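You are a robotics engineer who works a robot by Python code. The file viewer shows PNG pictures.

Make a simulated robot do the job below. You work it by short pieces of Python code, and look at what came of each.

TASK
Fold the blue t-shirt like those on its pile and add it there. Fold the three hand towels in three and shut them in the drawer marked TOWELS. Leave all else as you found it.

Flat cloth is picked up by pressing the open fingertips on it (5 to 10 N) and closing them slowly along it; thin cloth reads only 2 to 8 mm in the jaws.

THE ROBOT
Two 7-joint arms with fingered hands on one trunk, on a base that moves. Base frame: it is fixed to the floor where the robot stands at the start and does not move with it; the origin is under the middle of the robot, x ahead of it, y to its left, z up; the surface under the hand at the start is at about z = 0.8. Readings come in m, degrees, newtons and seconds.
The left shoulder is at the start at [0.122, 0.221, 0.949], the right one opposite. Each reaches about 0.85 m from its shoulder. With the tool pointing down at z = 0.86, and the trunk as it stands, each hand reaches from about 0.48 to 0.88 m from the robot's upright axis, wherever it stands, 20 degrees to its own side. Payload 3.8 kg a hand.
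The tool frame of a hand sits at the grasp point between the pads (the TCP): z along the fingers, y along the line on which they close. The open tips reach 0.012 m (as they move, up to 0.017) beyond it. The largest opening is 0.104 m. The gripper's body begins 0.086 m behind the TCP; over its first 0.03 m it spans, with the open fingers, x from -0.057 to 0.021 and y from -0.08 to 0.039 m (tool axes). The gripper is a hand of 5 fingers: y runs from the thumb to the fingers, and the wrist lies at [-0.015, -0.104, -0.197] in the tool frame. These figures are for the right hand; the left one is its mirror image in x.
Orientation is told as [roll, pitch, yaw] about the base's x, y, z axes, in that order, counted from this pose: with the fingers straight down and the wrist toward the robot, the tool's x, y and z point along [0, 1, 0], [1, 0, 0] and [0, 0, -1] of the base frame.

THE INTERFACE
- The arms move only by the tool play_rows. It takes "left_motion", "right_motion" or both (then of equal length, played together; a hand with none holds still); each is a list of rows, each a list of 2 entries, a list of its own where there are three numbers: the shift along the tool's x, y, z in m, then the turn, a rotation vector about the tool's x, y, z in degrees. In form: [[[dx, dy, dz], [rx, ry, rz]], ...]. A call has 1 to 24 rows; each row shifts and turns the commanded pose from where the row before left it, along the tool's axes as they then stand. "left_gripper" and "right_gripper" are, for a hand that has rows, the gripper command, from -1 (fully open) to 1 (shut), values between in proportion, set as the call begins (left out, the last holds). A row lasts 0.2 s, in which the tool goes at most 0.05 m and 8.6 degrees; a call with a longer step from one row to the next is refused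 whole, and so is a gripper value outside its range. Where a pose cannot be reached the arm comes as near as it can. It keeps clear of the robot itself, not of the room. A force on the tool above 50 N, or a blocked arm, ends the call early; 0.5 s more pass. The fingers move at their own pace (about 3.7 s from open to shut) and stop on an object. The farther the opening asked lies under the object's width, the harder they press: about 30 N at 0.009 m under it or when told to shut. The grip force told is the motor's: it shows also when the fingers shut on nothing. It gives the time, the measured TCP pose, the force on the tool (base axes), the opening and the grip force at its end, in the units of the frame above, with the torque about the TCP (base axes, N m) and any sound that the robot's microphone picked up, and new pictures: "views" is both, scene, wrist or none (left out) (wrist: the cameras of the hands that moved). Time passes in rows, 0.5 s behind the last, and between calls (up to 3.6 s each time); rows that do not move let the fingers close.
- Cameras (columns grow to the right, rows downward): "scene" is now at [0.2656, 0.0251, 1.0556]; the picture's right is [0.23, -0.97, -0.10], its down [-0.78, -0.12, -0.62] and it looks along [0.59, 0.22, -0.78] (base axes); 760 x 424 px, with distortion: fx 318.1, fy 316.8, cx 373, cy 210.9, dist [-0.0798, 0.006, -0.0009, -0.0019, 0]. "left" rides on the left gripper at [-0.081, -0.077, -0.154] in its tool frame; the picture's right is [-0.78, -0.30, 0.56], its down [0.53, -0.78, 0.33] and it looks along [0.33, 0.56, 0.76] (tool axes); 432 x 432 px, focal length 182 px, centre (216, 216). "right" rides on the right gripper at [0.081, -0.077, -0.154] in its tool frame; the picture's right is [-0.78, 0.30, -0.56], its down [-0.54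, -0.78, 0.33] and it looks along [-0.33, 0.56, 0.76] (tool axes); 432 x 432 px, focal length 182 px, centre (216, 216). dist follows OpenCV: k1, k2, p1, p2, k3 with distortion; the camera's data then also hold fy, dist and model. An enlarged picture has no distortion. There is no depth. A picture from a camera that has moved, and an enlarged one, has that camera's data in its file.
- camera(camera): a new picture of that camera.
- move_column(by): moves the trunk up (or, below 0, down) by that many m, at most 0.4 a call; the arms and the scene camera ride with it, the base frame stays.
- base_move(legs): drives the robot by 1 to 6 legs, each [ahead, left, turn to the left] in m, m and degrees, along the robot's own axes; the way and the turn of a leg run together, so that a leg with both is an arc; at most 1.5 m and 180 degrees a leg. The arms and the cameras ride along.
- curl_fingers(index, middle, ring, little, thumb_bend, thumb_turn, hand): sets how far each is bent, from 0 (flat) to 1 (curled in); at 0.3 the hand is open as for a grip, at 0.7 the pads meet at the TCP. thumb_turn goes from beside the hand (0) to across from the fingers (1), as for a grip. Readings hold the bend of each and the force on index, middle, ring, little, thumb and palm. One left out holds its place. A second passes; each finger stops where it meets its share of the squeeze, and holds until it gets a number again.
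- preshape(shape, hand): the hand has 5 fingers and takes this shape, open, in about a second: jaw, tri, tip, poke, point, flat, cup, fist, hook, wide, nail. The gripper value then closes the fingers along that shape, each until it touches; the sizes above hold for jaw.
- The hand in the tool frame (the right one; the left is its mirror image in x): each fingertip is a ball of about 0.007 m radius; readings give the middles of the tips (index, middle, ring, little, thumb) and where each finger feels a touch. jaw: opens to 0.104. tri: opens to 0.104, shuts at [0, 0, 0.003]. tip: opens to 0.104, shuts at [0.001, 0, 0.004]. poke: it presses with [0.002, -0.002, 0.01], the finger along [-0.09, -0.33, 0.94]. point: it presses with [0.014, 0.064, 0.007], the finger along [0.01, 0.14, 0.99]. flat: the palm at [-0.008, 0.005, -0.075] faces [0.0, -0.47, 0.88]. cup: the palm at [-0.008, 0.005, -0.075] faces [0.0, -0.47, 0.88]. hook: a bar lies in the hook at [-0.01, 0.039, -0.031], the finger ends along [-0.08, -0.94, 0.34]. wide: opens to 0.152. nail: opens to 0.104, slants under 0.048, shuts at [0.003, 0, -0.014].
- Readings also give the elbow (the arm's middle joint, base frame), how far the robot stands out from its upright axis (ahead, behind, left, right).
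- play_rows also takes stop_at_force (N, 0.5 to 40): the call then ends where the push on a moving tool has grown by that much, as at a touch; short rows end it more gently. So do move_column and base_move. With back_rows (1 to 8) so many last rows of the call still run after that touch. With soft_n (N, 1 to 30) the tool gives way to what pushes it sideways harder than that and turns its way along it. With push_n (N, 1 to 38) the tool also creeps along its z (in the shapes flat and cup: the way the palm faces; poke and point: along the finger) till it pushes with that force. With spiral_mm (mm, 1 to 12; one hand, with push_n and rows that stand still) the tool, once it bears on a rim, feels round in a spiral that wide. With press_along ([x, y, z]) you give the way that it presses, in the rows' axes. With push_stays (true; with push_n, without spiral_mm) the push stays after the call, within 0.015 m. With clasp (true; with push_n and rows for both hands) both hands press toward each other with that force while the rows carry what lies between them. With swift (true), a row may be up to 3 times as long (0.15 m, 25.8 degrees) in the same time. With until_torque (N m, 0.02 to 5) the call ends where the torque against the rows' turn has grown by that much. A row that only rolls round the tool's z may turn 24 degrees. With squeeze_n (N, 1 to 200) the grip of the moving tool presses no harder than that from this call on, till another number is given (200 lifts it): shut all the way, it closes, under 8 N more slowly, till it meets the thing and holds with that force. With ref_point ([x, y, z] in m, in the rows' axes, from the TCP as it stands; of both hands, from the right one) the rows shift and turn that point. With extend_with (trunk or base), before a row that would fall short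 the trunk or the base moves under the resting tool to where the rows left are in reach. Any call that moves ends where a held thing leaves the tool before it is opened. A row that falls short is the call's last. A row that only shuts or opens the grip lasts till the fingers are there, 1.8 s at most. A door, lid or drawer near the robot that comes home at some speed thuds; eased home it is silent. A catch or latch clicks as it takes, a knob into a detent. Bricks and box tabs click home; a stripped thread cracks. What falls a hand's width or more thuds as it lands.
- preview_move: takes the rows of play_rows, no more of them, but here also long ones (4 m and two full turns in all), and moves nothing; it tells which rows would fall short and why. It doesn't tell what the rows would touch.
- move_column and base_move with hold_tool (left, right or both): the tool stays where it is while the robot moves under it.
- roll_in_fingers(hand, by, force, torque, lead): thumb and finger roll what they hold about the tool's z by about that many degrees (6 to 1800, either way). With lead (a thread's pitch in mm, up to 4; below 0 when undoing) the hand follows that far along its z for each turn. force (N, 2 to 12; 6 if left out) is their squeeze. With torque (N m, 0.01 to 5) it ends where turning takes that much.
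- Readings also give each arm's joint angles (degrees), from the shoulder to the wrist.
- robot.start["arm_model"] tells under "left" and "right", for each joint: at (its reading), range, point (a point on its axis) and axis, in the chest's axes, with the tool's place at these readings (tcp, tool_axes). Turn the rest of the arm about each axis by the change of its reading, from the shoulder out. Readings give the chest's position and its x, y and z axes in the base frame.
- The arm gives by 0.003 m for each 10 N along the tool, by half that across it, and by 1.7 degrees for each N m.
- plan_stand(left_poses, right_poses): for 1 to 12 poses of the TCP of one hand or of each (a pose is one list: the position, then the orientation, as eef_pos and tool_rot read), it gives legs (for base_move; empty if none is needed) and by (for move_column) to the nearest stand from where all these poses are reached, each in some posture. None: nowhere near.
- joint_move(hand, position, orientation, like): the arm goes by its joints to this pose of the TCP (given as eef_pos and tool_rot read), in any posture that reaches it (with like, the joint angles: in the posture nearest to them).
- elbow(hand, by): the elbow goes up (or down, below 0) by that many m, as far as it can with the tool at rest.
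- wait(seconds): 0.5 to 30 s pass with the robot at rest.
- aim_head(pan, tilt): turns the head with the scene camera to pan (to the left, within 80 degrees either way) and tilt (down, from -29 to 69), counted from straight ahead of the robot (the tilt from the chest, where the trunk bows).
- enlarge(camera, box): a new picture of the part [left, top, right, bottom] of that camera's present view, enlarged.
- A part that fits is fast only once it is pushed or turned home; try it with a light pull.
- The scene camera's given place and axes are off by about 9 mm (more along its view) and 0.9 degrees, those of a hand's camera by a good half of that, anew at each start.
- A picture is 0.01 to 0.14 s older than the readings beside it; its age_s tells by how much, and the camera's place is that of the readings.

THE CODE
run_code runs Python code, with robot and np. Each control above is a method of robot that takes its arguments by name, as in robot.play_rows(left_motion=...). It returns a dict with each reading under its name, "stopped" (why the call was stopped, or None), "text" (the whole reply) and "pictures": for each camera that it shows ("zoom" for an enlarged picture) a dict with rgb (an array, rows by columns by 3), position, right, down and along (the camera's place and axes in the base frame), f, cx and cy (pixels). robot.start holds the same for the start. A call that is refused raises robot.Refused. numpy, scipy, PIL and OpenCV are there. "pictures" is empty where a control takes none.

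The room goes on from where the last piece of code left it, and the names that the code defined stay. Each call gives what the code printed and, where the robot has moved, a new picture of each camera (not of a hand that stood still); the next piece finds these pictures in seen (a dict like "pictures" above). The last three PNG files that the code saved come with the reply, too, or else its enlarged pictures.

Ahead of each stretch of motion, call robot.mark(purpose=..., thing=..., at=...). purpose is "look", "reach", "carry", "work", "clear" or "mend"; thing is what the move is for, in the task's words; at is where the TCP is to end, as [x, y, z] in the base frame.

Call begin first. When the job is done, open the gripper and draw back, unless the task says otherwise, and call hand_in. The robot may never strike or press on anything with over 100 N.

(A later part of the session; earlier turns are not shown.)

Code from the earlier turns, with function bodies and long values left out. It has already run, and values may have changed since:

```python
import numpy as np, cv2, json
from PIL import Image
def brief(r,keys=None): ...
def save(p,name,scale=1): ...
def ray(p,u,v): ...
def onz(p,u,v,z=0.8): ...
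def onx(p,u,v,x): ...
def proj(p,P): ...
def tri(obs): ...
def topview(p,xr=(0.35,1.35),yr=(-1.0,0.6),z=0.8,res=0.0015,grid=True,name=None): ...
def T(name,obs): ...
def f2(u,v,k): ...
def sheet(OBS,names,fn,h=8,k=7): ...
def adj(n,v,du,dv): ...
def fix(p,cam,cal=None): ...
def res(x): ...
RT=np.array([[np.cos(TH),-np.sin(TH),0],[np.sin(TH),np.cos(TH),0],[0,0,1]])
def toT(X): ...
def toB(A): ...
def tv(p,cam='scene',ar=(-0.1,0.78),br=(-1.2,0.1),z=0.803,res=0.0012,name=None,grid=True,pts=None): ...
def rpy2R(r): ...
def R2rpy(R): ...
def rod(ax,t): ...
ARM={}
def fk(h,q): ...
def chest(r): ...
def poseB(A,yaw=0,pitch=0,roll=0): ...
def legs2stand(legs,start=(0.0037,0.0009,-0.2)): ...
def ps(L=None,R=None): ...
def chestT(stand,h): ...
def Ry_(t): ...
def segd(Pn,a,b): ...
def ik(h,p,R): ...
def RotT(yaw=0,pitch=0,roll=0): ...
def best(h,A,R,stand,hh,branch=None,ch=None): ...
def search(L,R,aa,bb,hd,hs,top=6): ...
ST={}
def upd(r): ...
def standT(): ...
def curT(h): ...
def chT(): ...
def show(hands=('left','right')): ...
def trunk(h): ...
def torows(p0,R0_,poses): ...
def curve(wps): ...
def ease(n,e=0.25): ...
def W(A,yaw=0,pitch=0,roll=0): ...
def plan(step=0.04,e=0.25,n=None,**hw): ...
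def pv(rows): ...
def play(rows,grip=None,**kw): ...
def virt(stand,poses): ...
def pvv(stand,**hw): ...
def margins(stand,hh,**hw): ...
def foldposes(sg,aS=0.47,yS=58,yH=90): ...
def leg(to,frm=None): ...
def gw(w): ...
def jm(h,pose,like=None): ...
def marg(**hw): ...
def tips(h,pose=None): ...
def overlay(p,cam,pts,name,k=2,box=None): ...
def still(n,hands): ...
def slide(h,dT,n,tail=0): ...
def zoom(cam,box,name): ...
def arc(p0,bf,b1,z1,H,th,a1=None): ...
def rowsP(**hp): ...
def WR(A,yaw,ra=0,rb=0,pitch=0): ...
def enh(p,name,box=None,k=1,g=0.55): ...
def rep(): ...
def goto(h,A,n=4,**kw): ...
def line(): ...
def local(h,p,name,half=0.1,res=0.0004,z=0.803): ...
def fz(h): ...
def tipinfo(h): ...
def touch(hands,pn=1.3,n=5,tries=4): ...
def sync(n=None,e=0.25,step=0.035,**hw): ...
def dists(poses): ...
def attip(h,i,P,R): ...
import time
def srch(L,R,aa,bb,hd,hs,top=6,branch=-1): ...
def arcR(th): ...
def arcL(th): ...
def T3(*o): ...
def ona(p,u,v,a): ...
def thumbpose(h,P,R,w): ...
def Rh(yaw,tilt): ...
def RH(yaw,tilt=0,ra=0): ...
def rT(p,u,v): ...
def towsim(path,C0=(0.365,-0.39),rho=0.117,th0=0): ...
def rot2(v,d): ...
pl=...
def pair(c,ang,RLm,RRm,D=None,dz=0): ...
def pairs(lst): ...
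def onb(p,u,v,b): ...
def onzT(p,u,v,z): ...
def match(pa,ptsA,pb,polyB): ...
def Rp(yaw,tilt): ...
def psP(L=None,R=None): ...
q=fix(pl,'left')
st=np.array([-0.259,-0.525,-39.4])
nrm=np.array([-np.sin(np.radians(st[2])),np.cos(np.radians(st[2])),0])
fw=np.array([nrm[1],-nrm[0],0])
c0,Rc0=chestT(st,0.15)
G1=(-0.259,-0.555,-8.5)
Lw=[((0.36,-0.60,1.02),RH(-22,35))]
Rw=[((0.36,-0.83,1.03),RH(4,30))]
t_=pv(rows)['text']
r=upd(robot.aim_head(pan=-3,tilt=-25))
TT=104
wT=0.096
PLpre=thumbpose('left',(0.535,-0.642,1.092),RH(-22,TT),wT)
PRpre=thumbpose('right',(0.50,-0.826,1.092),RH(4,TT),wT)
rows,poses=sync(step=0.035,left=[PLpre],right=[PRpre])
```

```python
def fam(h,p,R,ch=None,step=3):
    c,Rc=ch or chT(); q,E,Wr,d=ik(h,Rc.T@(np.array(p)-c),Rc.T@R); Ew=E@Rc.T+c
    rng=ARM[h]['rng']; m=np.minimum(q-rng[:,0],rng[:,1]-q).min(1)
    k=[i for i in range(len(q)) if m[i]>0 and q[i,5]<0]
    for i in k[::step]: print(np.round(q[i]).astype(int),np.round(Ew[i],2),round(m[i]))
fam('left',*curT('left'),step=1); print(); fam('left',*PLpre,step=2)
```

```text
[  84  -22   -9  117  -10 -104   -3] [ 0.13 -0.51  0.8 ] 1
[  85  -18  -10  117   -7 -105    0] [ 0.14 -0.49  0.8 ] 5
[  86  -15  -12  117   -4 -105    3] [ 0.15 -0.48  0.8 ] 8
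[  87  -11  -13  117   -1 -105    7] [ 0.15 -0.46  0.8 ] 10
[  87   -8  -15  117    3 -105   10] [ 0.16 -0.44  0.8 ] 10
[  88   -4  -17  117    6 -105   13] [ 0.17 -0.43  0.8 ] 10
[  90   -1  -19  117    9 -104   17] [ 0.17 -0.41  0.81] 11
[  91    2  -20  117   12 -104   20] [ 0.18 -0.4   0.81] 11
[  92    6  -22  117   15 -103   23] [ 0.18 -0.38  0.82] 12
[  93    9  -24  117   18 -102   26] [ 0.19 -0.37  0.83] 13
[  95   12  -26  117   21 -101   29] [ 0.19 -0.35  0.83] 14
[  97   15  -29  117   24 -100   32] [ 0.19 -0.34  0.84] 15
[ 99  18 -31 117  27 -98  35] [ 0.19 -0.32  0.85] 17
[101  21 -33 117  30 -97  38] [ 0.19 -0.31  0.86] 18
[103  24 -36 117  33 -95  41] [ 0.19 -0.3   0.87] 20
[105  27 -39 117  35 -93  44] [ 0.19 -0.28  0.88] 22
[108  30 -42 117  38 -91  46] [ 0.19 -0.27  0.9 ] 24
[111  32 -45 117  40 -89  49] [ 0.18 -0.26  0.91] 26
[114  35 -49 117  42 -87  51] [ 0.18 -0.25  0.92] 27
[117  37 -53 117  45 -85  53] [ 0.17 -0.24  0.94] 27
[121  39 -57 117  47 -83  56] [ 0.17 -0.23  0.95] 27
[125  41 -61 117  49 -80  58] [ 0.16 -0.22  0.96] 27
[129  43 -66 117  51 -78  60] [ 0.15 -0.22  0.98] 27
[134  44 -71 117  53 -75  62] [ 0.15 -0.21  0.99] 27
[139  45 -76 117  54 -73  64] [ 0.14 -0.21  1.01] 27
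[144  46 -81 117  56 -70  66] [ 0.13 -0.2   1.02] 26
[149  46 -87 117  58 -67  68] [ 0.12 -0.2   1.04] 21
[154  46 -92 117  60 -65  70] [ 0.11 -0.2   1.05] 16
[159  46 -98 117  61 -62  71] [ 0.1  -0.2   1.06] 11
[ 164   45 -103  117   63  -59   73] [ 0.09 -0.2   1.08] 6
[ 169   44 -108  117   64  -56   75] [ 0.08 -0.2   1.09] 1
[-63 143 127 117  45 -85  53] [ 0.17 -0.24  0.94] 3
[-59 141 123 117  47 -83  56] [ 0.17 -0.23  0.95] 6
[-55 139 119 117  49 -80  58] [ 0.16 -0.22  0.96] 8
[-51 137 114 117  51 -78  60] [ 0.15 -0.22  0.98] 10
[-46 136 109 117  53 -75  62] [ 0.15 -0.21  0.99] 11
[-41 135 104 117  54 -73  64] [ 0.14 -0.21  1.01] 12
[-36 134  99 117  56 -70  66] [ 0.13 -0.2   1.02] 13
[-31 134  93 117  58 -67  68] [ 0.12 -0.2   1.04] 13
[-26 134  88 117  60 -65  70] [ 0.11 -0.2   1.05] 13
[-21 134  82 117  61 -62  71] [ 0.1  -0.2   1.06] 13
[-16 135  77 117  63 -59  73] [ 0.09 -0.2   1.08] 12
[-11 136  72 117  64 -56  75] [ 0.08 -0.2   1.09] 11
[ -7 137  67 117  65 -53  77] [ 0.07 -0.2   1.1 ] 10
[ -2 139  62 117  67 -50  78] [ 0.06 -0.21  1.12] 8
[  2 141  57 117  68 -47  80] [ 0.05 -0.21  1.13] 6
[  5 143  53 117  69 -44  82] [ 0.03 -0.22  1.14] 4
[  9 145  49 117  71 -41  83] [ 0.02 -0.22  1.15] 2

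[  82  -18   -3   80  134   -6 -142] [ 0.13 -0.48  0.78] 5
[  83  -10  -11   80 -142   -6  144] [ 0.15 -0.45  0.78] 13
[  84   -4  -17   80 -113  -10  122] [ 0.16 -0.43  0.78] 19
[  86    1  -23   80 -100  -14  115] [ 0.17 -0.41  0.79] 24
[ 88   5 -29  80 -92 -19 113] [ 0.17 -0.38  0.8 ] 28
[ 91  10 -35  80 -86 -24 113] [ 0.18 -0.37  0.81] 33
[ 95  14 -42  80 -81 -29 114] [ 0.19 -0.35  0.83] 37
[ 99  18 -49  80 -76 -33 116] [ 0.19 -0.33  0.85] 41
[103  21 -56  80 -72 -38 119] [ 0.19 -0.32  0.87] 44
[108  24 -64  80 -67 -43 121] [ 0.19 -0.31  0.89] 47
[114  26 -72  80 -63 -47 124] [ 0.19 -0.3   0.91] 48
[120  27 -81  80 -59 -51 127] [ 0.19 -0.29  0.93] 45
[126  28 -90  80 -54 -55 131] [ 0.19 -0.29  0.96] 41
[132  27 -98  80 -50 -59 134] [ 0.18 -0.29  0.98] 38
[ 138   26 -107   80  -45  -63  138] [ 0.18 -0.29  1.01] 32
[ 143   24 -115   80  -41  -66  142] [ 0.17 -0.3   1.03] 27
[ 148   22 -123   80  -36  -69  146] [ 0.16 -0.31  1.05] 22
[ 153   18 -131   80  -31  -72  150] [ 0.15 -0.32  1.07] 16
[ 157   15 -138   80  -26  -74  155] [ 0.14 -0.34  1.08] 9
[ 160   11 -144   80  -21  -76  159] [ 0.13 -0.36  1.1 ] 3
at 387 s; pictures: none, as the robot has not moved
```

```python
def jpath(h,q1,n=11):
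    q0=np.array(ST[h+'_joint angles']); c,Rc=chT()
    for t in np.linspace(0,1,n):
        p_,R_,pts,_=fk(h,q0+(np.array(q1)-q0)*t); print(round(t,1),'tcp',np.round(c+Rc@p_,2),'wrist',np.round(c+Rc@pts[5],2),'elbow',np.round(c+Rc@pts[3],2))
jpath('left',[120,27,-81,80,-59,-51,127])
```

```text
0.0 tcp [ 0.36 -0.6   1.02] wrist [ 0.18 -0.51  1.12] elbow [ 0.09 -0.2   1.08]
0.1 tcp [ 0.43 -0.45  1.09] wrist [ 0.22 -0.42  1.15] elbow [ 0.04 -0.15  1.07]
0.2 tcp [ 0.46 -0.29  1.13] wrist [ 0.24 -0.31  1.15] elbow [-0.   -0.11  1.04]
0.3 tcp [ 0.46 -0.15  1.13] wrist [ 0.24 -0.22  1.13] elbow [-0.03 -0.08  0.99]
0.4 tcp [ 0.46 -0.06  1.09] wrist [ 0.26 -0.16  1.08] elbow [-0.03 -0.07  0.94]
0.5 tcp [ 0.49 -0.04  1.03] wrist [ 0.29 -0.15  1.02] elbow [-0.01 -0.08  0.89]
0.6 tcp [ 0.53 -0.08  0.99] wrist [ 0.33 -0.18  0.97] elbow [ 0.03 -0.1   0.85]
0.7 tcp [ 0.58 -0.18  0.99] wrist [ 0.37 -0.26  0.95] elbow [ 0.08 -0.14  0.84]
0.8 tcp [ 0.6  -0.32  1.03] wrist [ 0.39 -0.36  0.96] elbow [ 0.13 -0.19  0.85]
0.9 tcp [ 0.58 -0.48  1.09] wrist [ 0.39 -0.47  0.98] elbow [ 0.17 -0.24  0.88]
1.0 tcp [ 0.51 -0.64  1.15] wrist [ 0.37 -0.56  1.  ] elbow [ 0.19 -0.29  0.94]
at 387 s; pictures: none, as the robot has not moved
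```

```python
def evalj(h,q1,n=15):
    q0=np.array(ST[h+'_joint angles']); c,Rc=chT(); T=[];E=[];Wr=[]
    for t in np.linspace(0,1,n):
        p_,R_,pts,_=fk(h,q0+(np.array(q1)-q0)*t); T.append(c+Rc@p_); E.append(c+Rc@pts[3]); Wr.append(c+Rc@pts[5])
    T=np.array(T);E=np.array(E);Wr=np.array(Wr)
    dev=segd(T,T[0],T[-1]).max()
    return dev,T[:,0].max(),T[:,2].min(),E[:,2].min(),np.linalg.norm(np.diff(T,axis=0),axis=1).sum(),T[:,1].max(),T[:,2].max()
res=[]; c,Rc=chT()
for a in(0.32,0.37,0.42):
  for b in(-0.25,-0.3,-0.35,-0.4,-0.45):
    for z in(1.02,1.08,1.14):
      for yw,tl in((-22,40),(-22,65),(-35,50)):
        R_=RH(yw,tl); q,E,Wr,d=ik('left',Rc.T@(np.array([a,b,z])-c),Rc.T@R_)
        if q is None: continue
        rng=ARM['left']['rng']; m=np.minimum(q-rng[:,0],rng[:,1]-q).min(1); Ew=E@Rc.T+c
        k=[i for i in range(len(q)) if m[i]>6 and q[i,5]<0 and q[i,1]<88 and q[i,0]>100 and Ew[i,2]>0.92]
        for i in k[::3]:
            e=evalj('left',q[i],9)
            if e[0]<0.18 and e[1]<0.47 and e[3]>0.9 and e[2]>0.98: res.append((round(e[4]+np.linalg.norm(np.array([a,b,z])-PLpre[0]),3),(a,b,z),(yw,tl),np.round(q[i]).astype(int).tolist(),np.round(e,2).tolist()))
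res.sort(key=lambda x:x[0]); print(len(res))
for x in res[:8]: print(x)
```

```text
73
(np.float64(0.711), (0.32, -0.45, 1.08), (-35, 50), [103, 79, -32, 128, 77, -48, 34], [0.13, 0.38, 1.02, 0.92, 0.43, -0.32, 1.08])
(np.float64(0.722), (0.37, -0.45, 1.02), (-35, 50), [105, 82, -48, 126, 69, -34, 35], [0.14, 0.4, 1.02, 0.92, 0.45, -0.31, 1.06])
(np.float64(0.744), (0.37, -0.4, 1.08), (-35, 50), [114, 83, -48, 117, 89, -40, 18], [0.12, 0.39, 1.02, 0.93, 0.46, -0.28, 1.09])
(np.float64(0.744), (0.37, -0.4, 1.14), (-22, 65), [106, 79, -36, 124, 50, -43, 49], [0.12, 0.39, 1.02, 0.92, 0.46, -0.28, 1.14])
(np.float64(0.753), (0.37, -0.45, 1.08), (-35, 50), [110, 74, -43, 119, 75, -46, 29], [0.17, 0.39, 1.02, 0.92, 0.5, -0.29, 1.09])
(np.float64(0.762), (0.32, -0.35, 1.14), (-35, 50), [100, 85, -20, 113, 100, -53, 10], [0.07, 0.38, 1.02, 0.93, 0.41, -0.29, 1.14])
(np.float64(0.762), (0.32, -0.45, 1.14), (-22, 65), [111, 74, -37, 133, 46, -56, 57], [0.16, 0.38, 1.02, 0.92, 0.49, -0.3, 1.14])
(np.float64(0.762), (0.37, -0.45, 1.08), (-22, 65), [119, 80, -60, 133, 30, -43, 70], [0.17, 0.4, 1.02, 0.93, 0.51, -0.28, 1.1])
at 387 s; pictures: none, as the robot has not moved
```

```python
r=jm('left',(np.array([0.37,-0.40,1.14]),RH(-22,65)),like=[106,79,-36,124,50,-43,49]); print(r['stopped'])
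r=upd(robot.elbow(hand='right',by=0.09)); print(r['stopped']); show()
rows,poses=sync(step=0.035,left=[((0.44,-0.55,1.145),RH(-22,86)),PLpre],right=[((0.42,-0.828,1.09),RH(4,68)),PRpre]); print(len(rows['left']))
print(pv(rows)['text'][:300])
```

```text
like [106, 79, -36, 124, 50, -43, 49]
None
None
stopped: None | t 390.8 | stand [-0.26  -0.557 -8.   ] trunk [-0.032, 0.424]
left: p [ 0.3705 -0.4004  1.1396] rpy [ -0.1 -65.1 -21.9] F [ 1.6  0.8 -0.3] w 0.0953 grip 0.1 ff [0.0, 0.0, 0.0, 0.1, 0.1, 0.0] elbow [-0.09 -0.11  1.07] q [50, 122, 7, 124, 26, -19, 103]
right: p [ 0.3598 -0.8301  1.0295] rpy [  0.1 -29.9   3.8] F [-0.2 -0.3  0.4] w 0.0958 grip 0.1 ff [0.1, 0.0, 0.0, 0.0, 0.1, 0.0] elbow [-0.05 -1.05  1.01] q [152, 60, -89, 108, 73, -61, 45]
11
left hand would fall short: row 10, 11 (row 10: joint 2 at its end (1 is at the shoulder); short by 0.013 m and 2.0 degrees; another posture of the arm reaches the last pose; with extend_with the robot looks for a place from which the rows are in reach)
left fingertips at the last pose, as now bent
at 391 s; pictures: scene, left
```

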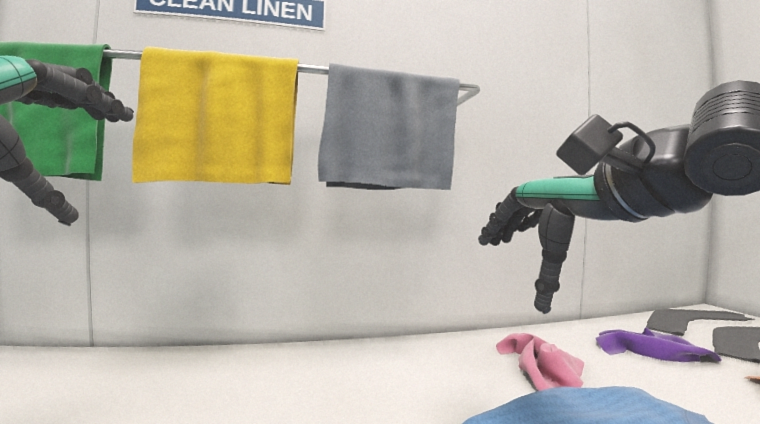

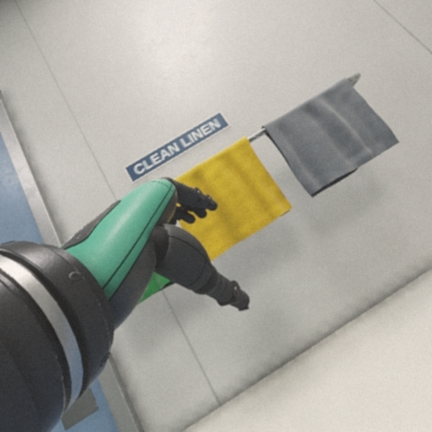

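```python
c,Rc=chT()
for pose in (PLpre,((0.44,-0.62,1.12),RH(-22,90)),((0.42,-0.58,1.12),RH(-22,80)),((0.42,-0.62,1.10),RH(-22,90))):
    q,E,Wr,d=ik('left',Rc.T@(np.array(pose[0])-c),Rc.T@pose[1]); rng=ARM['left']['rng']; m=np.minimum(q-rng[:,0],rng[:,1]-q).min(1); Ew=E@Rc.T+c
    print(np.round(pose[0],3),'other branch feasible:',int(((m>0)&(q[:,1]>90)).sum()))
    k=[i for i in range(len(q)) if m[i]>6 and q[i,5]<0 and q[i,1]<88 and Ew[i,2]>0.9]
    for i in k[::4]: print('  ',np.round(q[i]).astype(int),np.round(Ew[i],2),'dev,amax,zmin,elbowmin,len,bmax,zmax',np.round(evalj('left',q[i]),2))
```

```text
[ 0.52  -0.636  1.145] other branch feasible: 0
   [114  26 -72  80 -62 -47 124] [ 0.19 -0.3   0.91] dev,amax,zmin,elbowmin,len,bmax,zmax [ 0.23  0.58  1.08  0.86  0.72 -0.22  1.16]
   [126  28 -89  80 -54 -55 130] [ 0.19 -0.29  0.96] dev,amax,zmin,elbowmin,len,bmax,zmax [ 0.24  0.58  1.06  0.88  0.74 -0.21  1.15]
   [ 138   26 -107   80  -45  -62  138] [ 0.18 -0.29  1.  ] dev,amax,zmin,elbowmin,len,bmax,zmax [ 0.25  0.58  1.04  0.89  0.76 -0.21  1.15]
   [ 149   22 -123   80  -36  -69  146] [ 0.16 -0.31  1.05] dev,amax,zmin,elbowmin,len,bmax,zmax [ 0.25  0.59  1.01  0.89  0.78 -0.21  1.15]
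   [ 158   15 -137   80  -26  -74  155] [ 0.14 -0.34  1.08] dev,amax,zmin,elbowmin,len,bmax,zmax [ 0.26  0.58  0.98  0.89  0.8  -0.22  1.15]
[ 0.44 -0.62  1.12] other branch feasible: 24
   [114  39 -69 109 -29 -53  94] [ 0.17 -0.23  0.91] dev,amax,zmin,elbowmin,len,bmax,zmax [ 0.14  0.49  1.09  0.87  0.52 -0.28  1.15]
   [131  42 -89 109 -26 -58 108] [ 0.16 -0.22  0.97] dev,amax,zmin,elbowmin,len,bmax,zmax [ 0.15  0.49  1.08  0.9   0.55 -0.27  1.15]
   [ 149   40 -109  109  -22  -63  120] [ 0.14 -0.23  1.03] dev,amax,zmin,elbowmin,len,bmax,zmax [ 0.16  0.49  1.08  0.91  0.56 -0.27  1.15]
[ 0.42 -0.58  1.12] other branch feasible: 15
   [113  47 -61 118  -6 -53  79] [ 0.15 -0.2   0.91] dev,amax,zmin,elbowmin,len,bmax,zmax [ 0.11  0.46  1.1   0.89  0.42 -0.3   1.14]
   [134  51 -84 118  -6 -54  95] [ 0.13 -0.18  0.98] dev,amax,zmin,elbowmin,len,bmax,zmax [ 0.12  0.45  1.1   0.91  0.45 -0.29  1.15]
   [ 156   50 -109  118   -6  -55  111] [ 0.1  -0.18  1.04] dev,amax,zmin,elbowmin,len,bmax,zmax [ 0.13  0.45  1.1   0.92  0.46 -0.28  1.15]
[ 0.42 -0.62  1.1 ] other branch feasible: 24
   [115  42 -74 114 -30 -57  97] [ 0.17 -0.22  0.91] dev,amax,zmin,elbowmin,len,bmax,zmax [ 0.14  0.48  1.07  0.88  0.51 -0.29  1.14]
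   [134  43 -94 114 -27 -63 110] [ 0.15 -0.22  0.98] dev,amax,zmin,elbowmin,len,bmax,zmax [ 0.15  0.48  1.07  0.9   0.53 -0.28  1.14]
   [ 152   40 -114  114  -22  -69  122] [ 0.13 -0.22  1.04] dev,amax,zmin,elbowmin,len,bmax,zmax [ 0.15  0.48  1.07  0.91  0.54 -0.27  1.14]
at 391 s; pictures: none, as the robot has not moved
```

```python
for pose in (((0.46,-0.64,1.12),RH(-22,100)),((0.47,-0.64,1.12),RH(-20,95)),((0.45,-0.655,1.12),RH(-18,100)),((0.43,-0.66,1.12),RH(-14,100))):
    q,E,Wr,d=ik('left',Rc.T@(np.array(pose[0])-c),Rc.T@pose[1]); rng=ARM['left']['rng']; m=np.minimum(q-rng[:,0],rng[:,1]-q).min(1); Ew=E@Rc.T+c
    o=(m>0)&(q[:,1]>90)
    print(np.round(pose[0],3),'other branch feasible:',int(o.sum()),'min elbow z',np.round(Ew[o,2].min(),2) if o.any() else None)
    k=[i for i in range(len(q)) if m[i]>6 and q[i,5]<0 and q[i,1]<88 and 0.96<Ew[i,2]<1.03]
    for i in k[::3]: print('  ',np.round(q[i]).astype(int),np.round(Ew[i],2),'dev,amax,zmin,elbowmin,len,bmax,zmax',np.round(evalj('left',q[i]),2))
```

```text
[ 0.46 -0.64  1.12] other branch feasible: 14 min elbow z 0.91
   [131  34 -96  99 -42 -64 121] [ 0.18 -0.26  0.97] dev,amax,zmin,elbowmin,len,bmax,zmax [ 0.19  0.53  1.06  0.89  0.65 -0.24  1.15]
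   [ 142   32 -109   99  -37  -69  128] [ 0.16 -0.26  1.02] dev,amax,zmin,elbowmin,len,bmax,zmax [ 0.19  0.53  1.05  0.9   0.66 -0.24  1.15]
[ 0.47 -0.64  1.12] other branch feasible: 14 min elbow z 0.92
   [128  34 -90  99 -36 -60 112] [ 0.18 -0.26  0.96] dev,amax,zmin,elbowmin,len,bmax,zmax [ 0.19  0.53  1.07  0.89  0.63 -0.25  1.15]
   [ 140   33 -103   99  -31  -65  121] [ 0.17 -0.26  1.01] dev,amax,zmin,elbowmin,len,bmax,zmax [ 0.19  0.53  1.06  0.9   0.65 -0.25  1.15]
[ 0.45  -0.655  1.12 ] other branch feasible: 0 min elbow z None
   [129  31 -93  99 -40 -68 113] [ 0.18 -0.27  0.97] dev,amax,zmin,elbowmin,len,bmax,zmax [ 0.19  0.53  1.06  0.88  0.67 -0.25  1.15]
   [ 140   29 -105   99  -34  -73  120] [ 0.17 -0.28  1.01] dev,amax,zmin,elbowmin,len,bmax,zmax [ 0.2   0.53  1.05  0.89  0.68 -0.24  1.15]
[ 0.43 -0.66  1.12] other branch feasible: 0 min elbow z None
   [131  29 -94 102 -37 -74 107] [ 0.18 -0.28  0.98] dev,amax,zmin,elbowmin,len,bmax,zmax [ 0.19  0.52  1.06  0.88  0.67 -0.25  1.15]
   [ 142   27 -106  102  -30  -79  115] [ 0.17 -0.29  1.02] dev,amax,zmin,elbowmin,len,bmax,zmax [ 0.19  0.52  1.05  0.89  0.67 -0.25  1.15]
at 391 s; pictures: none, as the robot has not moved
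```

```python
try:
    r=jm('left',(np.array([0.43,-0.625,1.11]),RH(-22,91)),like=[140,41,-101,112,-26,-65,114]); print(r['stopped'])
except robot.Refused as e: print('refused',e)
show()
rows,poses=sync(step=0.035,left=[PLpre],right=[((0.42,-0.828,1.09),RH(4,68)),PRpre]) if False else plan(step=0.035,left=[PLpre],right=[((0.42,-0.83,1.09),RH(4,68)),PRpre])
print(len(rows['left']),pv(rows)['text'][:300])
```

```text
like [140, 41, -101, 112, -26, -65, 114]
refused it found no way there; nothing moved
stopped: None | t 390.8 | stand [-0.26  -0.557 -8.   ] trunk [-0.032, 0.424]
left: p [ 0.3705 -0.4004  1.1396] rpy [ -0.1 -65.1 -21.9] F [ 1.6  0.8 -0.3] w 0.0953 grip 0.1 ff [0.0, 0.0, 0.0, 0.1, 0.1, 0.0] elbow [-0.09 -0.11  1.07] q [50, 122, 7, 124, 26, -19, 103]
right: p [ 0.3598 -0.8301  1.0295] rpy [  0.1 -29.9   3.8] F [-0.2 -0.3  0.4] w 0.0958 grip 0.1 ff [0.1, 0.0, 0.0, 0.0, 0.1, 0.0] elbow [-0.05 -1.05  1.01] q [152, 60, -89, 108, 73, -61, 45]
13 left hand would fall short: row 12, 13 (row 12: joint 2 at its end (1 is at the shoulder); short by 0.012 m and 2.0 degrees; another posture of the arm reaches the last pose; with extend_with the robot looks for a place from which the rows are in reach)
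left fingertips at the last pose, as now bent
at 391 s; pictures: scene
```

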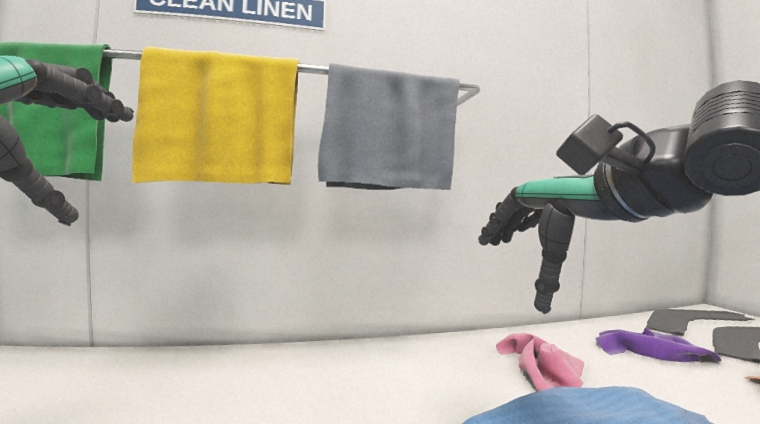

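```python
def jm2(h,pose,like=None):
    p_,R_=pose; kw={} if like is None else {'like':[float(v) for v in like]}
    return upd(robot.joint_move(hand=h,position=[float(v) for v in toB(np.array(p_))],orientation=[float(v) for v in R2rpy(RT@R_)],**kw))
done=False
for pose,like in((((0.43,-0.66,1.14),RH(-14,100)),[155,24,-122,102,-22,-83,123]),(((0.43,-0.66,1.14),RH(-14,100)),None),(((0.43,-0.66,1.20),RH(-14,95)),[150,28,-110,102,-22,-80,115]),(((0.43,-0.66,1.20),RH(-14,95)),None)):
    q,E,Wr,d=ik('left',Rc.T@(np.array(pose[0])-c),Rc.T@pose[1]); m=np.minimum(q-rng[:,0],rng[:,1]-q).min(1)
    if ((m>0)&(q[:,1]>90)).any(): print('skip: other branch feasible',pose[0]); continue
    try:
        r=jm2('left',pose,like); print('moved',r['stopped']); done=True; break
    except robot.Refused as e: print('refused',e)
show()
```

```text
refused it found no way there; nothing moved
refused it found no way there; nothing moved
refused it found no way there; nothing moved
refused it found no way there; nothing moved
stopped: None | t 390.8 | stand [-0.26  -0.557 -8.   ] trunk [-0.032, 0.424]
left: p [ 0.3705 -0.4004  1.1396] rpy [ -0.1 -65.1 -21.9] F [ 1.6  0.8 -0.3] w 0.0953 grip 0.1 ff [0.0, 0.0, 0.0, 0.1, 0.1, 0.0] elbow [-0.09 -0.11  1.07] q [50, 122, 7, 124, 26, -19, 103]
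right: p [ 0.3598 -0.8301  1.0295] rpy [  0.1 -29.9   3.8] F [-0.2 -0.3  0.4] w 0.0958 grip 0.1 ff [0.1, 0.0, 0.0, 0.0, 0.1, 0.0] elbow [-0.05 -1.05  1.01] q [152, 60, -89, 108, 73, -61, 45]
at 391 s; pictures: scene
```

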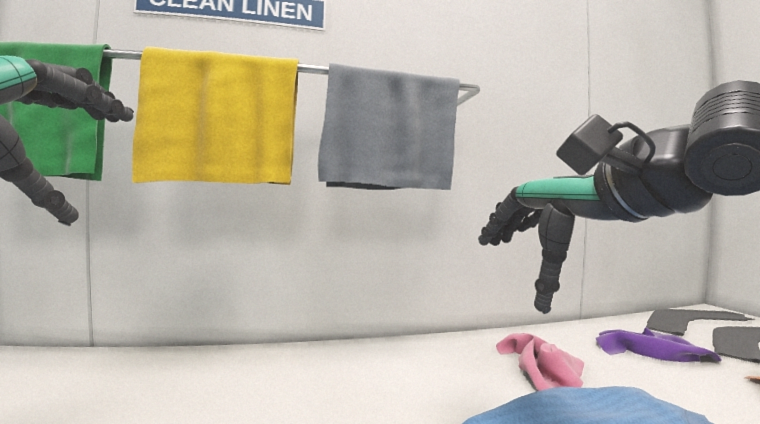

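```python
t0=time.time(); good=[]
for via in [((a,b,z),tl) for a in(0.40,0.46) for b in(-0.38,-0.28,-0.2) for z in(0.93,1.0,1.06) for tl in(65,)]:
    w=[(np.array(via[0]),RH(-22,via[1])),PLpre]
    rows=rowsP(left=w); t_=robot.preview_move(left_motion=rows['left'])['text']
    print(via,t_.split('\n')[0][:110])
print(time.time()-t0)
```

```text
((0.4, -0.38, 0.93), 65) every row is in reach
((0.4, -0.38, 1.0), 65) every row is in reach
((0.4, -0.38, 1.06), 65) left hand would fall short: row 2 (row 2: joint 2 at its end (1 is at the shoulder); short by 0.022 m and 3.0 
((0.4, -0.28, 0.93), 65) every row is in reach
((0.4, -0.28, 1.0), 65) every row is in reach
((0.4, -0.28, 1.06), 65) every row is in reach
((0.4, -0.2, 0.93), 65) every row is in reach
((0.4, -0.2, 1.0), 65) every row is in reach
((0.4, -0.2, 1.06), 65) every row is in reach
((0.46, -0.38, 0.93), 65) left hand would fall short: row 2 (row 2: joint 2 at its end (1 is at the shoulder); short by 0.027 m and 3.0 
((0.46, -0.38, 1.0), 65) left hand would fall short: row 2 (row 2: joint 2 at its end (1 is at the shoulder); short by 0.024 m and 3.0 
((0.46, -0.38, 1.06), 65) left hand would fall short: row 2 (row 2: joint 2 at its end (1 is at the shoulder); short by 0.023 m and 3.0 
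((0.46, -0.28, 0.93), 65) every row is in reach
((0.46, -0.28, 1.0), 65) every row is in reach
((0.46, -0.28, 1.06), 65) left hand would fall short: row 2 (row 2: joint 2 at its end (1 is at the shoulder); short by 0.025 m and 2.0 
((0.46, -0.2, 0.93), 65) every row is in reach
((0.46, -0.2, 1.0), 65) every row is in reach
((0.46, -0.2, 1.06), 65) every row is in reach
11.710449457168579
at 391 s; pictures: scene
```

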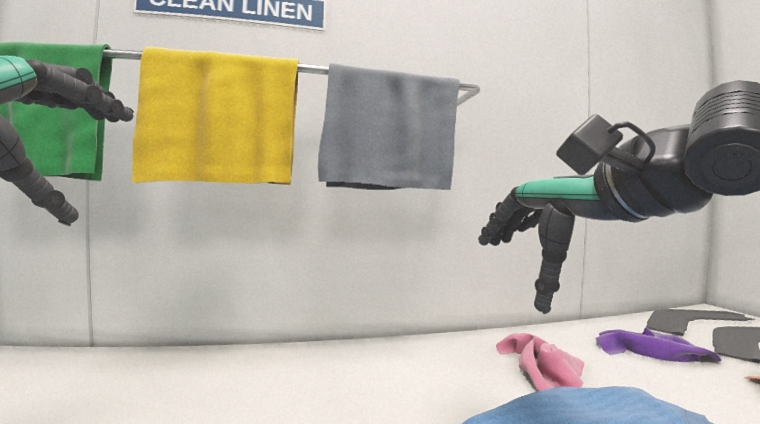

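```python
rows,poses=plan(step=0.03,left=[((0.405,-0.335,1.015),RH(-22,65))],right=[((0.42,-0.83,1.09),RH(4,68))])
r=play(rows); show()
```

```text
stopped: None | t 392.9 | stand [-0.26  -0.557 -8.   ] trunk [-0.032, 0.424]
left: p [ 0.4049 -0.3346  1.0163] rpy [  0.5 -64.9 -22.4] F [ 1.8  1.  -0.1] w 0.0953 grip 0.0 ff [0.0, 0.0, 0.1, 0.2, 0.0, 0.0] elbow [-0.07 -0.07  0.96] q [83, 102, -43, 126, -4, -15, 106]
right: p [ 0.419  -0.8294  1.0906] rpy [ -0.4 -68.    4.6] F [-0.9 -1.3 -0.2] w 0.0958 grip 0.0 ff [0.0, 0.0, 0.0, 0.1, 0.1, 0.0] elbow [-0.04 -1.06  0.97] q [135, 62, -85, 112, 13, -39, 82]
at 393 s; pictures: scene, right, left
```

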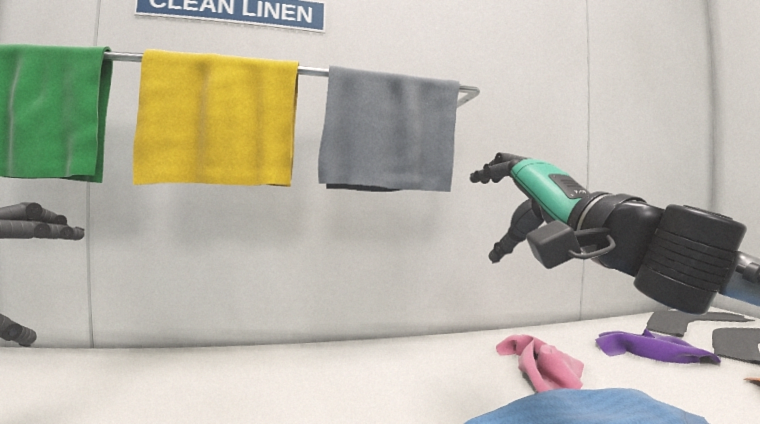

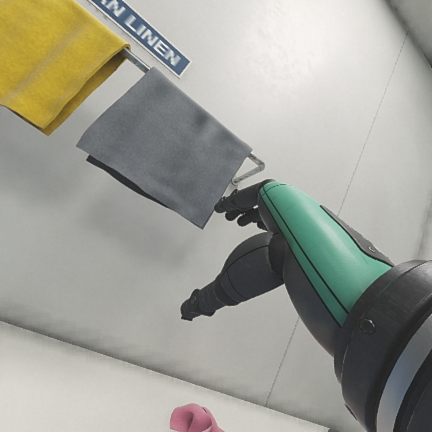

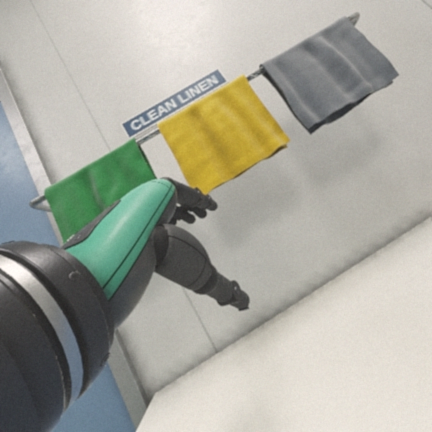

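```python
yL=zoom('left',(150,70,300,220),'yL.png'); yR=zoom('right',(0,0,150,150),'yR.png'); yS2=zoom('scene',(0,140,320,200),'yS2.png')
rows,poses=plan(step=0.035,left=[((0.43,-0.45,1.05),RH(-22,72)),PLpre]); print(pv(rows)['text'][:200])
rows,poses=plan(step=0.035,e=0.15,left=[((0.43,-0.45,1.05),RH(-22,72)),((0.46,-0.53,1.09),RH(-22,84))],right=[((0.445,-0.829,1.11),RH(4,84))])
r=play(rows); show()
```

```text
every row is in reach
left fingertips at the last pose, as now bent (base frame): [[1.005, -0.336, 1.199], [1.009, -0.32, 1.199], [1.008, -0.303, 1.198], [0.995, -0.284, 1.193], [1.032, -0.336, 1.092]
STOPPED stopped in row 6 (left hand): the arm was blocked (forearm on something outside); the commanded pose is now the measured one
stopped: stopped in row 6 (left hand): the arm was blocked (forearm on something outside); the commanded pose is now the measured one | t 395.2 | stand [-0.26  -0.557 -8.   ] trunk [-0.033, 0.423]
left: p [ 0.4328 -0.4554  1.0523] rpy [  0.  -73.  -22.2] F [ 2.   0.8 -0.4] w 0.0953 grip 0.0 ff [0.0, 0.0, 0.0, 0.1, 0.0, 0.0] elbow [ 0.06 -0.11  0.87] q [87, 68, -39, 124, 4, -36, 75]
right: p [ 0.4348 -0.83    1.1037] rpy [  0.3 -77.8   3.7] F [-0.9 -1.3 -0.4] w 0.0958 grip 0.1 ff [0.0, 0.1, 0.0, 0.0, 0.1, 0.1] elbow [-0.03 -1.06  0.95] q [126, 59, -79, 109, -9, -38, 96]
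at 395 s; pictures: scene, right, left, yL.png, yR.png, yS2.png
```

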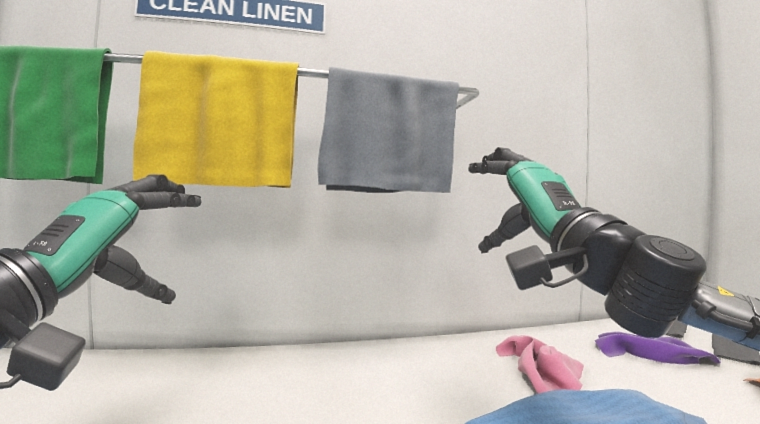

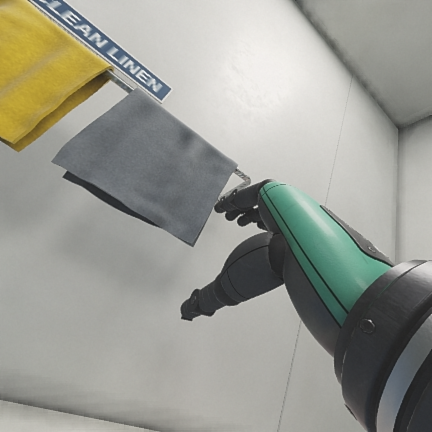

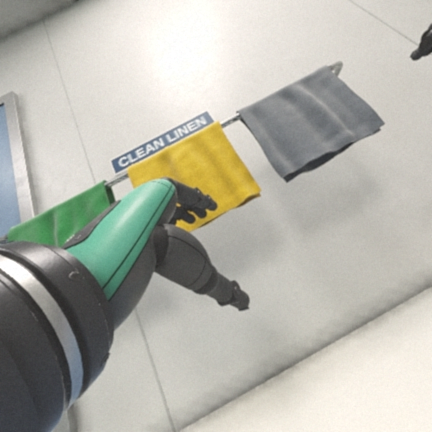

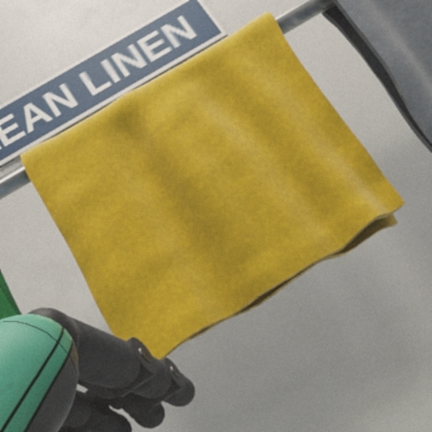

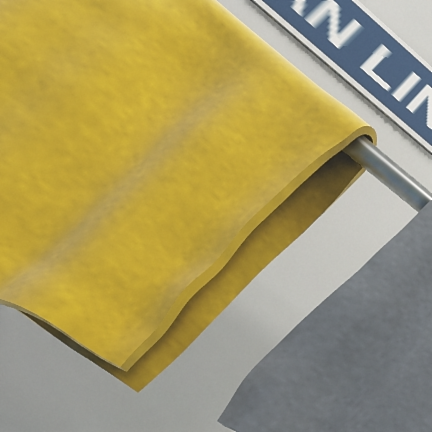

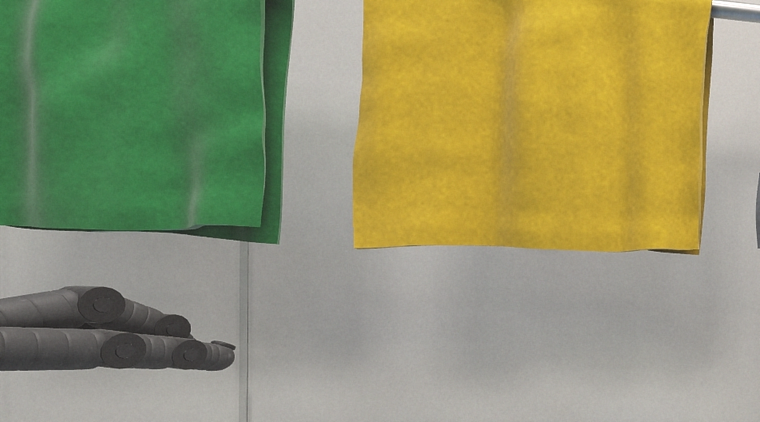

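```python
robot.mark(purpose='mend',thing='grey hand towel',at=list(toB(curT('left')[0])))
r=upd(robot.elbow(hand='left',by=0.13)); print(r['stopped'],r.get('sound')); show(['left'])
r=upd(robot.elbow(hand='right',by=0.07)); print(r['stopped']); show(['right'])
rows,poses=plan(step=0.035,left=[((0.47,-0.56,1.11),RH(-22,90)),PLpre],right=[PRpre]); print(len(rows['left']),pv(rows)['text'][:200])
```

```text
None None
stopped: None | t 397.7 | stand [-0.26  -0.557 -8.   ] trunk [-0.033, 0.423]
left: p [ 0.4332 -0.4548  1.0526] rpy [  0.5 -72.8 -22.7] F [ 1.8  1.  -0.2] w 0.0953 grip 0.1 ff [0.1, 0.0, 0.0, 0.0, 0.1, 0.0] elbow [ 0.03 -0.1   0.99] q [169, 72, -128, 124, -13, -37, 114]
None
stopped: None | t 399.1 | stand [-0.26  -0.557 -8.   ] trunk [-0.033, 0.423]
right: p [ 0.4355 -0.83    1.1024] rpy [ -0.5 -77.7   4.5] F [-1.1 -0.6 -0.3] w 0.0958 grip 0.1 ff [0.0, 0.2, 0.0, 0.0, 0.0, 0.0] elbow [-0.05 -1.05  1.02] q [155, 58, -114, 109, -14, -41, 117]
7 every row is in reach
left fingertips at the last pose, as now bent (base frame): [[1.006, -0.336, 1.201], [1.009, -0.32, 1.201], [1.009, -0.303, 1.2], [0.995, -0.284, 1.194], [1.033, -0.336, 1.093]]
at 399 s; pictures: scene
```

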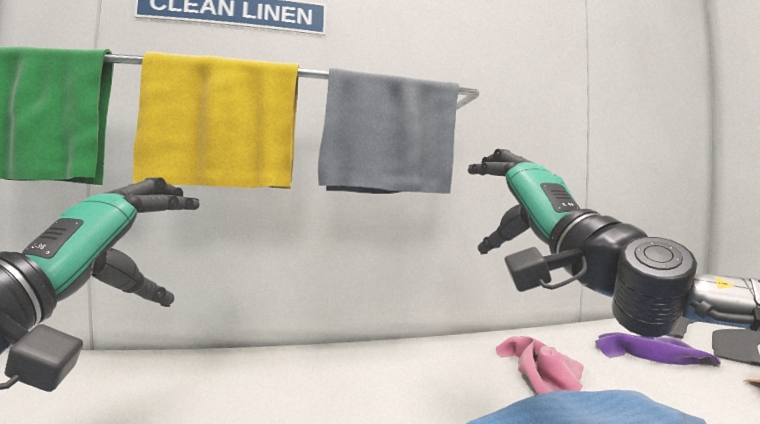

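```python
robot.mark(purpose='reach',thing='grey hand towel',at=list(toB([0.58,-0.642,1.17])))
def elb(): return {h:np.round(toT(ST[h+'_elbow']),3) for h in('left','right')}
r=play({h:v[:4] for h,v in rows.items()}); print(elb())
if not r['stopped'] and elb()['left'][2]>0.94 and elb()['right'][2]>0.96:
    r=play({h:v[4:] for h,v in rows.items()}); print(elb())
show()
aL=zoom('left',(130,130,330,330),'aL.png'); aR=zoom('right',(20,120,240,340),'aR.png'); aS=zoom('scene',(290,130,490,240),'aS.png')
```

```text
{'left': array([ 0.129, -0.193,  1.009]), 'right': array([-0.005, -1.032,  0.994])}
{'left': array([ 0.176, -0.295,  1.01 ]), 'right': array([ 0.028, -1.01 ,  0.986])}
stopped: None | t 402.9 | stand [-0.26  -0.557 -8.   ] trunk [-0.033, 0.423]
left: p [ 0.5192 -0.6361  1.1479] rpy [-179.4  -75.9  157.5] F [ 3.  -0.4  1.2] w 0.0953 grip 0.1 ff [0.0, 0.0, 0.0, 0.0, 0.0, 0.1] elbow [ 0.18 -0.3   1.01] q [139, 26, -108, 80, -44, -63, 138]
right: p [ 0.482  -0.8275  1.1469] rpy [ 178.8  -76.  -175.2] F [-1.5 -1.4 -0.9] w 0.0958 grip 0.2 ff [0.0, 0.0, 0.0, 0.1, 0.1, 0.1] elbow [ 0.03 -1.01  0.99] q [136, 44, -104, 88, -54, -56, 143]
at 403 s; pictures: scene, right, left, aL.png, aR.png, aS.png
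```

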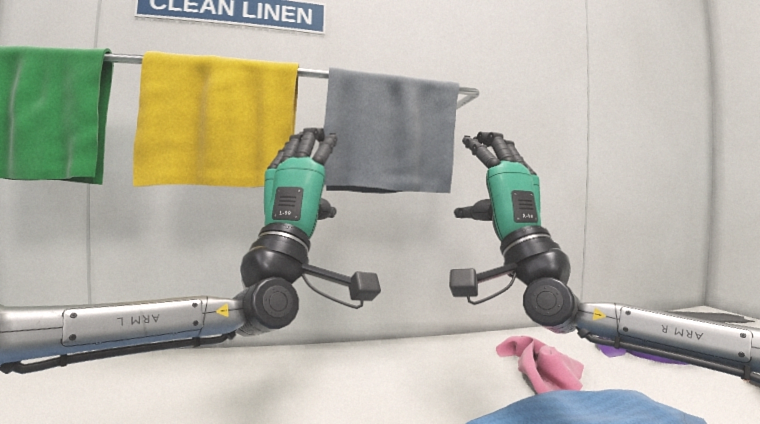

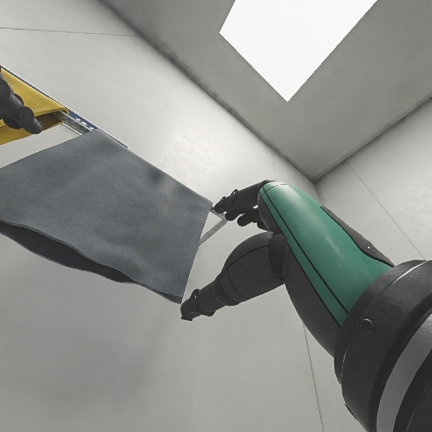

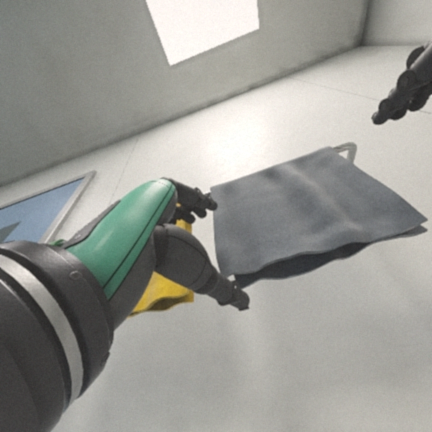

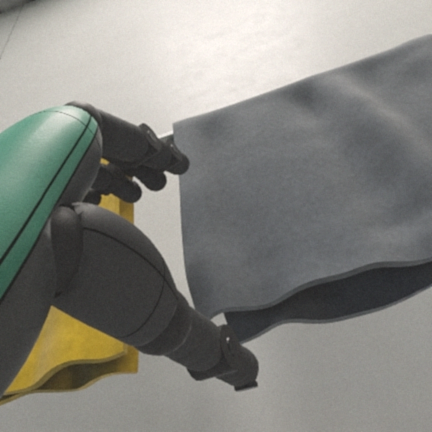

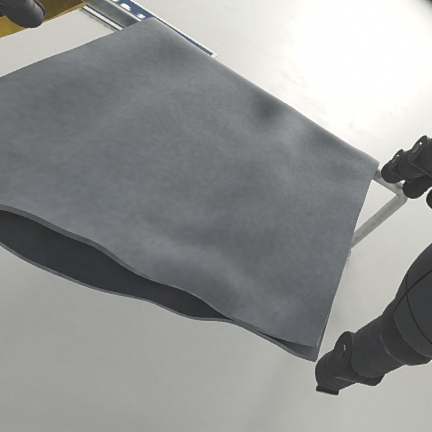

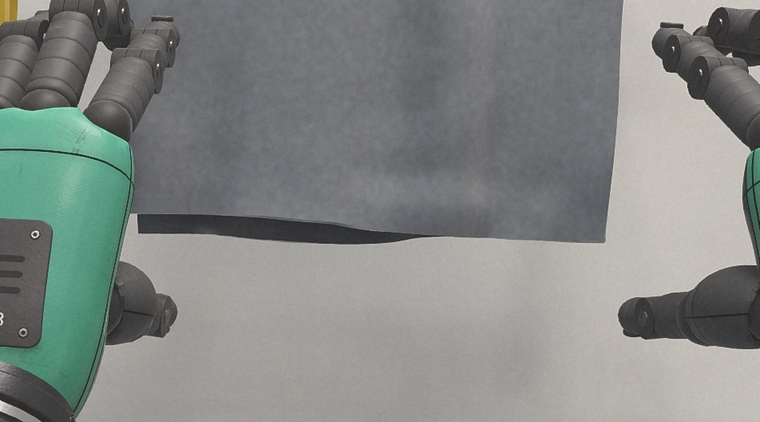

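```python
S_=fix(aS,'scene');L_=fix(aL,'left');R_=fix(aR,'right')
for h in('left','right'):
    for i in(0,4): print(h,i,np.round(tips(h)[i],4),'scene',np.round(proj(S_,toB(tips(h)[i]))[0]),'own',np.round(proj(L_ if h=='left' else R_,toB(tips(h)[i]))[0]))
def ov(q,pts,name,k=2,gain=1.5):
    im=cv2.resize((np.clip(q['rgb']/255*gain,0,1)**0.85*255).astype(np.uint8),None,fx=k,fy=k,interpolation=cv2.INTER_CUBIC)
    for P in pts:
        u,v=proj(q,toB(np.array(P,float)))[0]; 
        if u>-1e3:
            rr=q['f']*0.007/np.linalg.norm(toB(np.array(P,float))-q['position']); cv2.circle(im,(int(u*k),int(v*k)),int(rr*k),(255,0,0),1); cv2.circle(im,(int(u*k),int(v*k)),2,(255,0,0),-1)
    Image.fromarray(im).save(name)
ov(L_,tips('left')[[0,4]],'o1.png'); ov(S_,list(tips('left')[[0,4]])+list(tips('right')[[0,4]]),'o2.png',k=1.5,gain=1.2)
print('front edge'); match(L_,[(228,311),(250,309),(275,302),(300,290)],S_,[(100,213),(140,214),(220,215),(300,221),(360,230),(430,236)])
print('back edge'); match(L_,[(245,341),(262,331),(285,322),(310,322)],S_,[(138,233),(200,234),(260,240),(330,244),(400,241),(430,236)])
```

```text
left 0 [ 0.508  -0.6381  1.2021] scene [170.  25.] own [175. 153.]
left 4 [ 0.5344 -0.6421  1.0941] scene [166. 303.] own [238. 358.]
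right 0 [ 0.4728 -0.8229  1.2011] scene [652.  44.] own [391. 170.]
right 4 [ 0.4994 -0.8261  1.0936] scene [619. 317.] own [332. 364.]
front edge
(228, 311) [157. 214.] (array([ 0.5656, -0.6397,  1.1319]), [0.0, 0.0])
(250, 309) [180. 214.] (array([ 0.5717, -0.6507,  1.1326]), [0.0003, 0.0003])
(275, 302) [213. 215.] (array([ 0.5724, -0.6651,  1.133 ]), [0.0002, 0.0002])
(300, 290) [247. 217.] (array([ 0.5665, -0.6793,  1.1323]), [0.0001, 0.0001])
back edge
(245, 341) [159. 233.] (array([ 0.5891, -0.6426,  1.1245]), [0.0001, 0.0001])
(262, 331) [184. 234.] (array([ 0.5829, -0.6536,  1.1245]), [0.0002, 0.0002])
(285, 322) [212. 235.] (array([ 0.5801, -0.6664,  1.1243]), [0.0002, 0.0002])
(310, 322) [240. 238.] (array([ 0.5869, -0.6797,  1.1237]), [0.0001, 0.0001])
at 403 s; pictures: o1.png, o2.png
```

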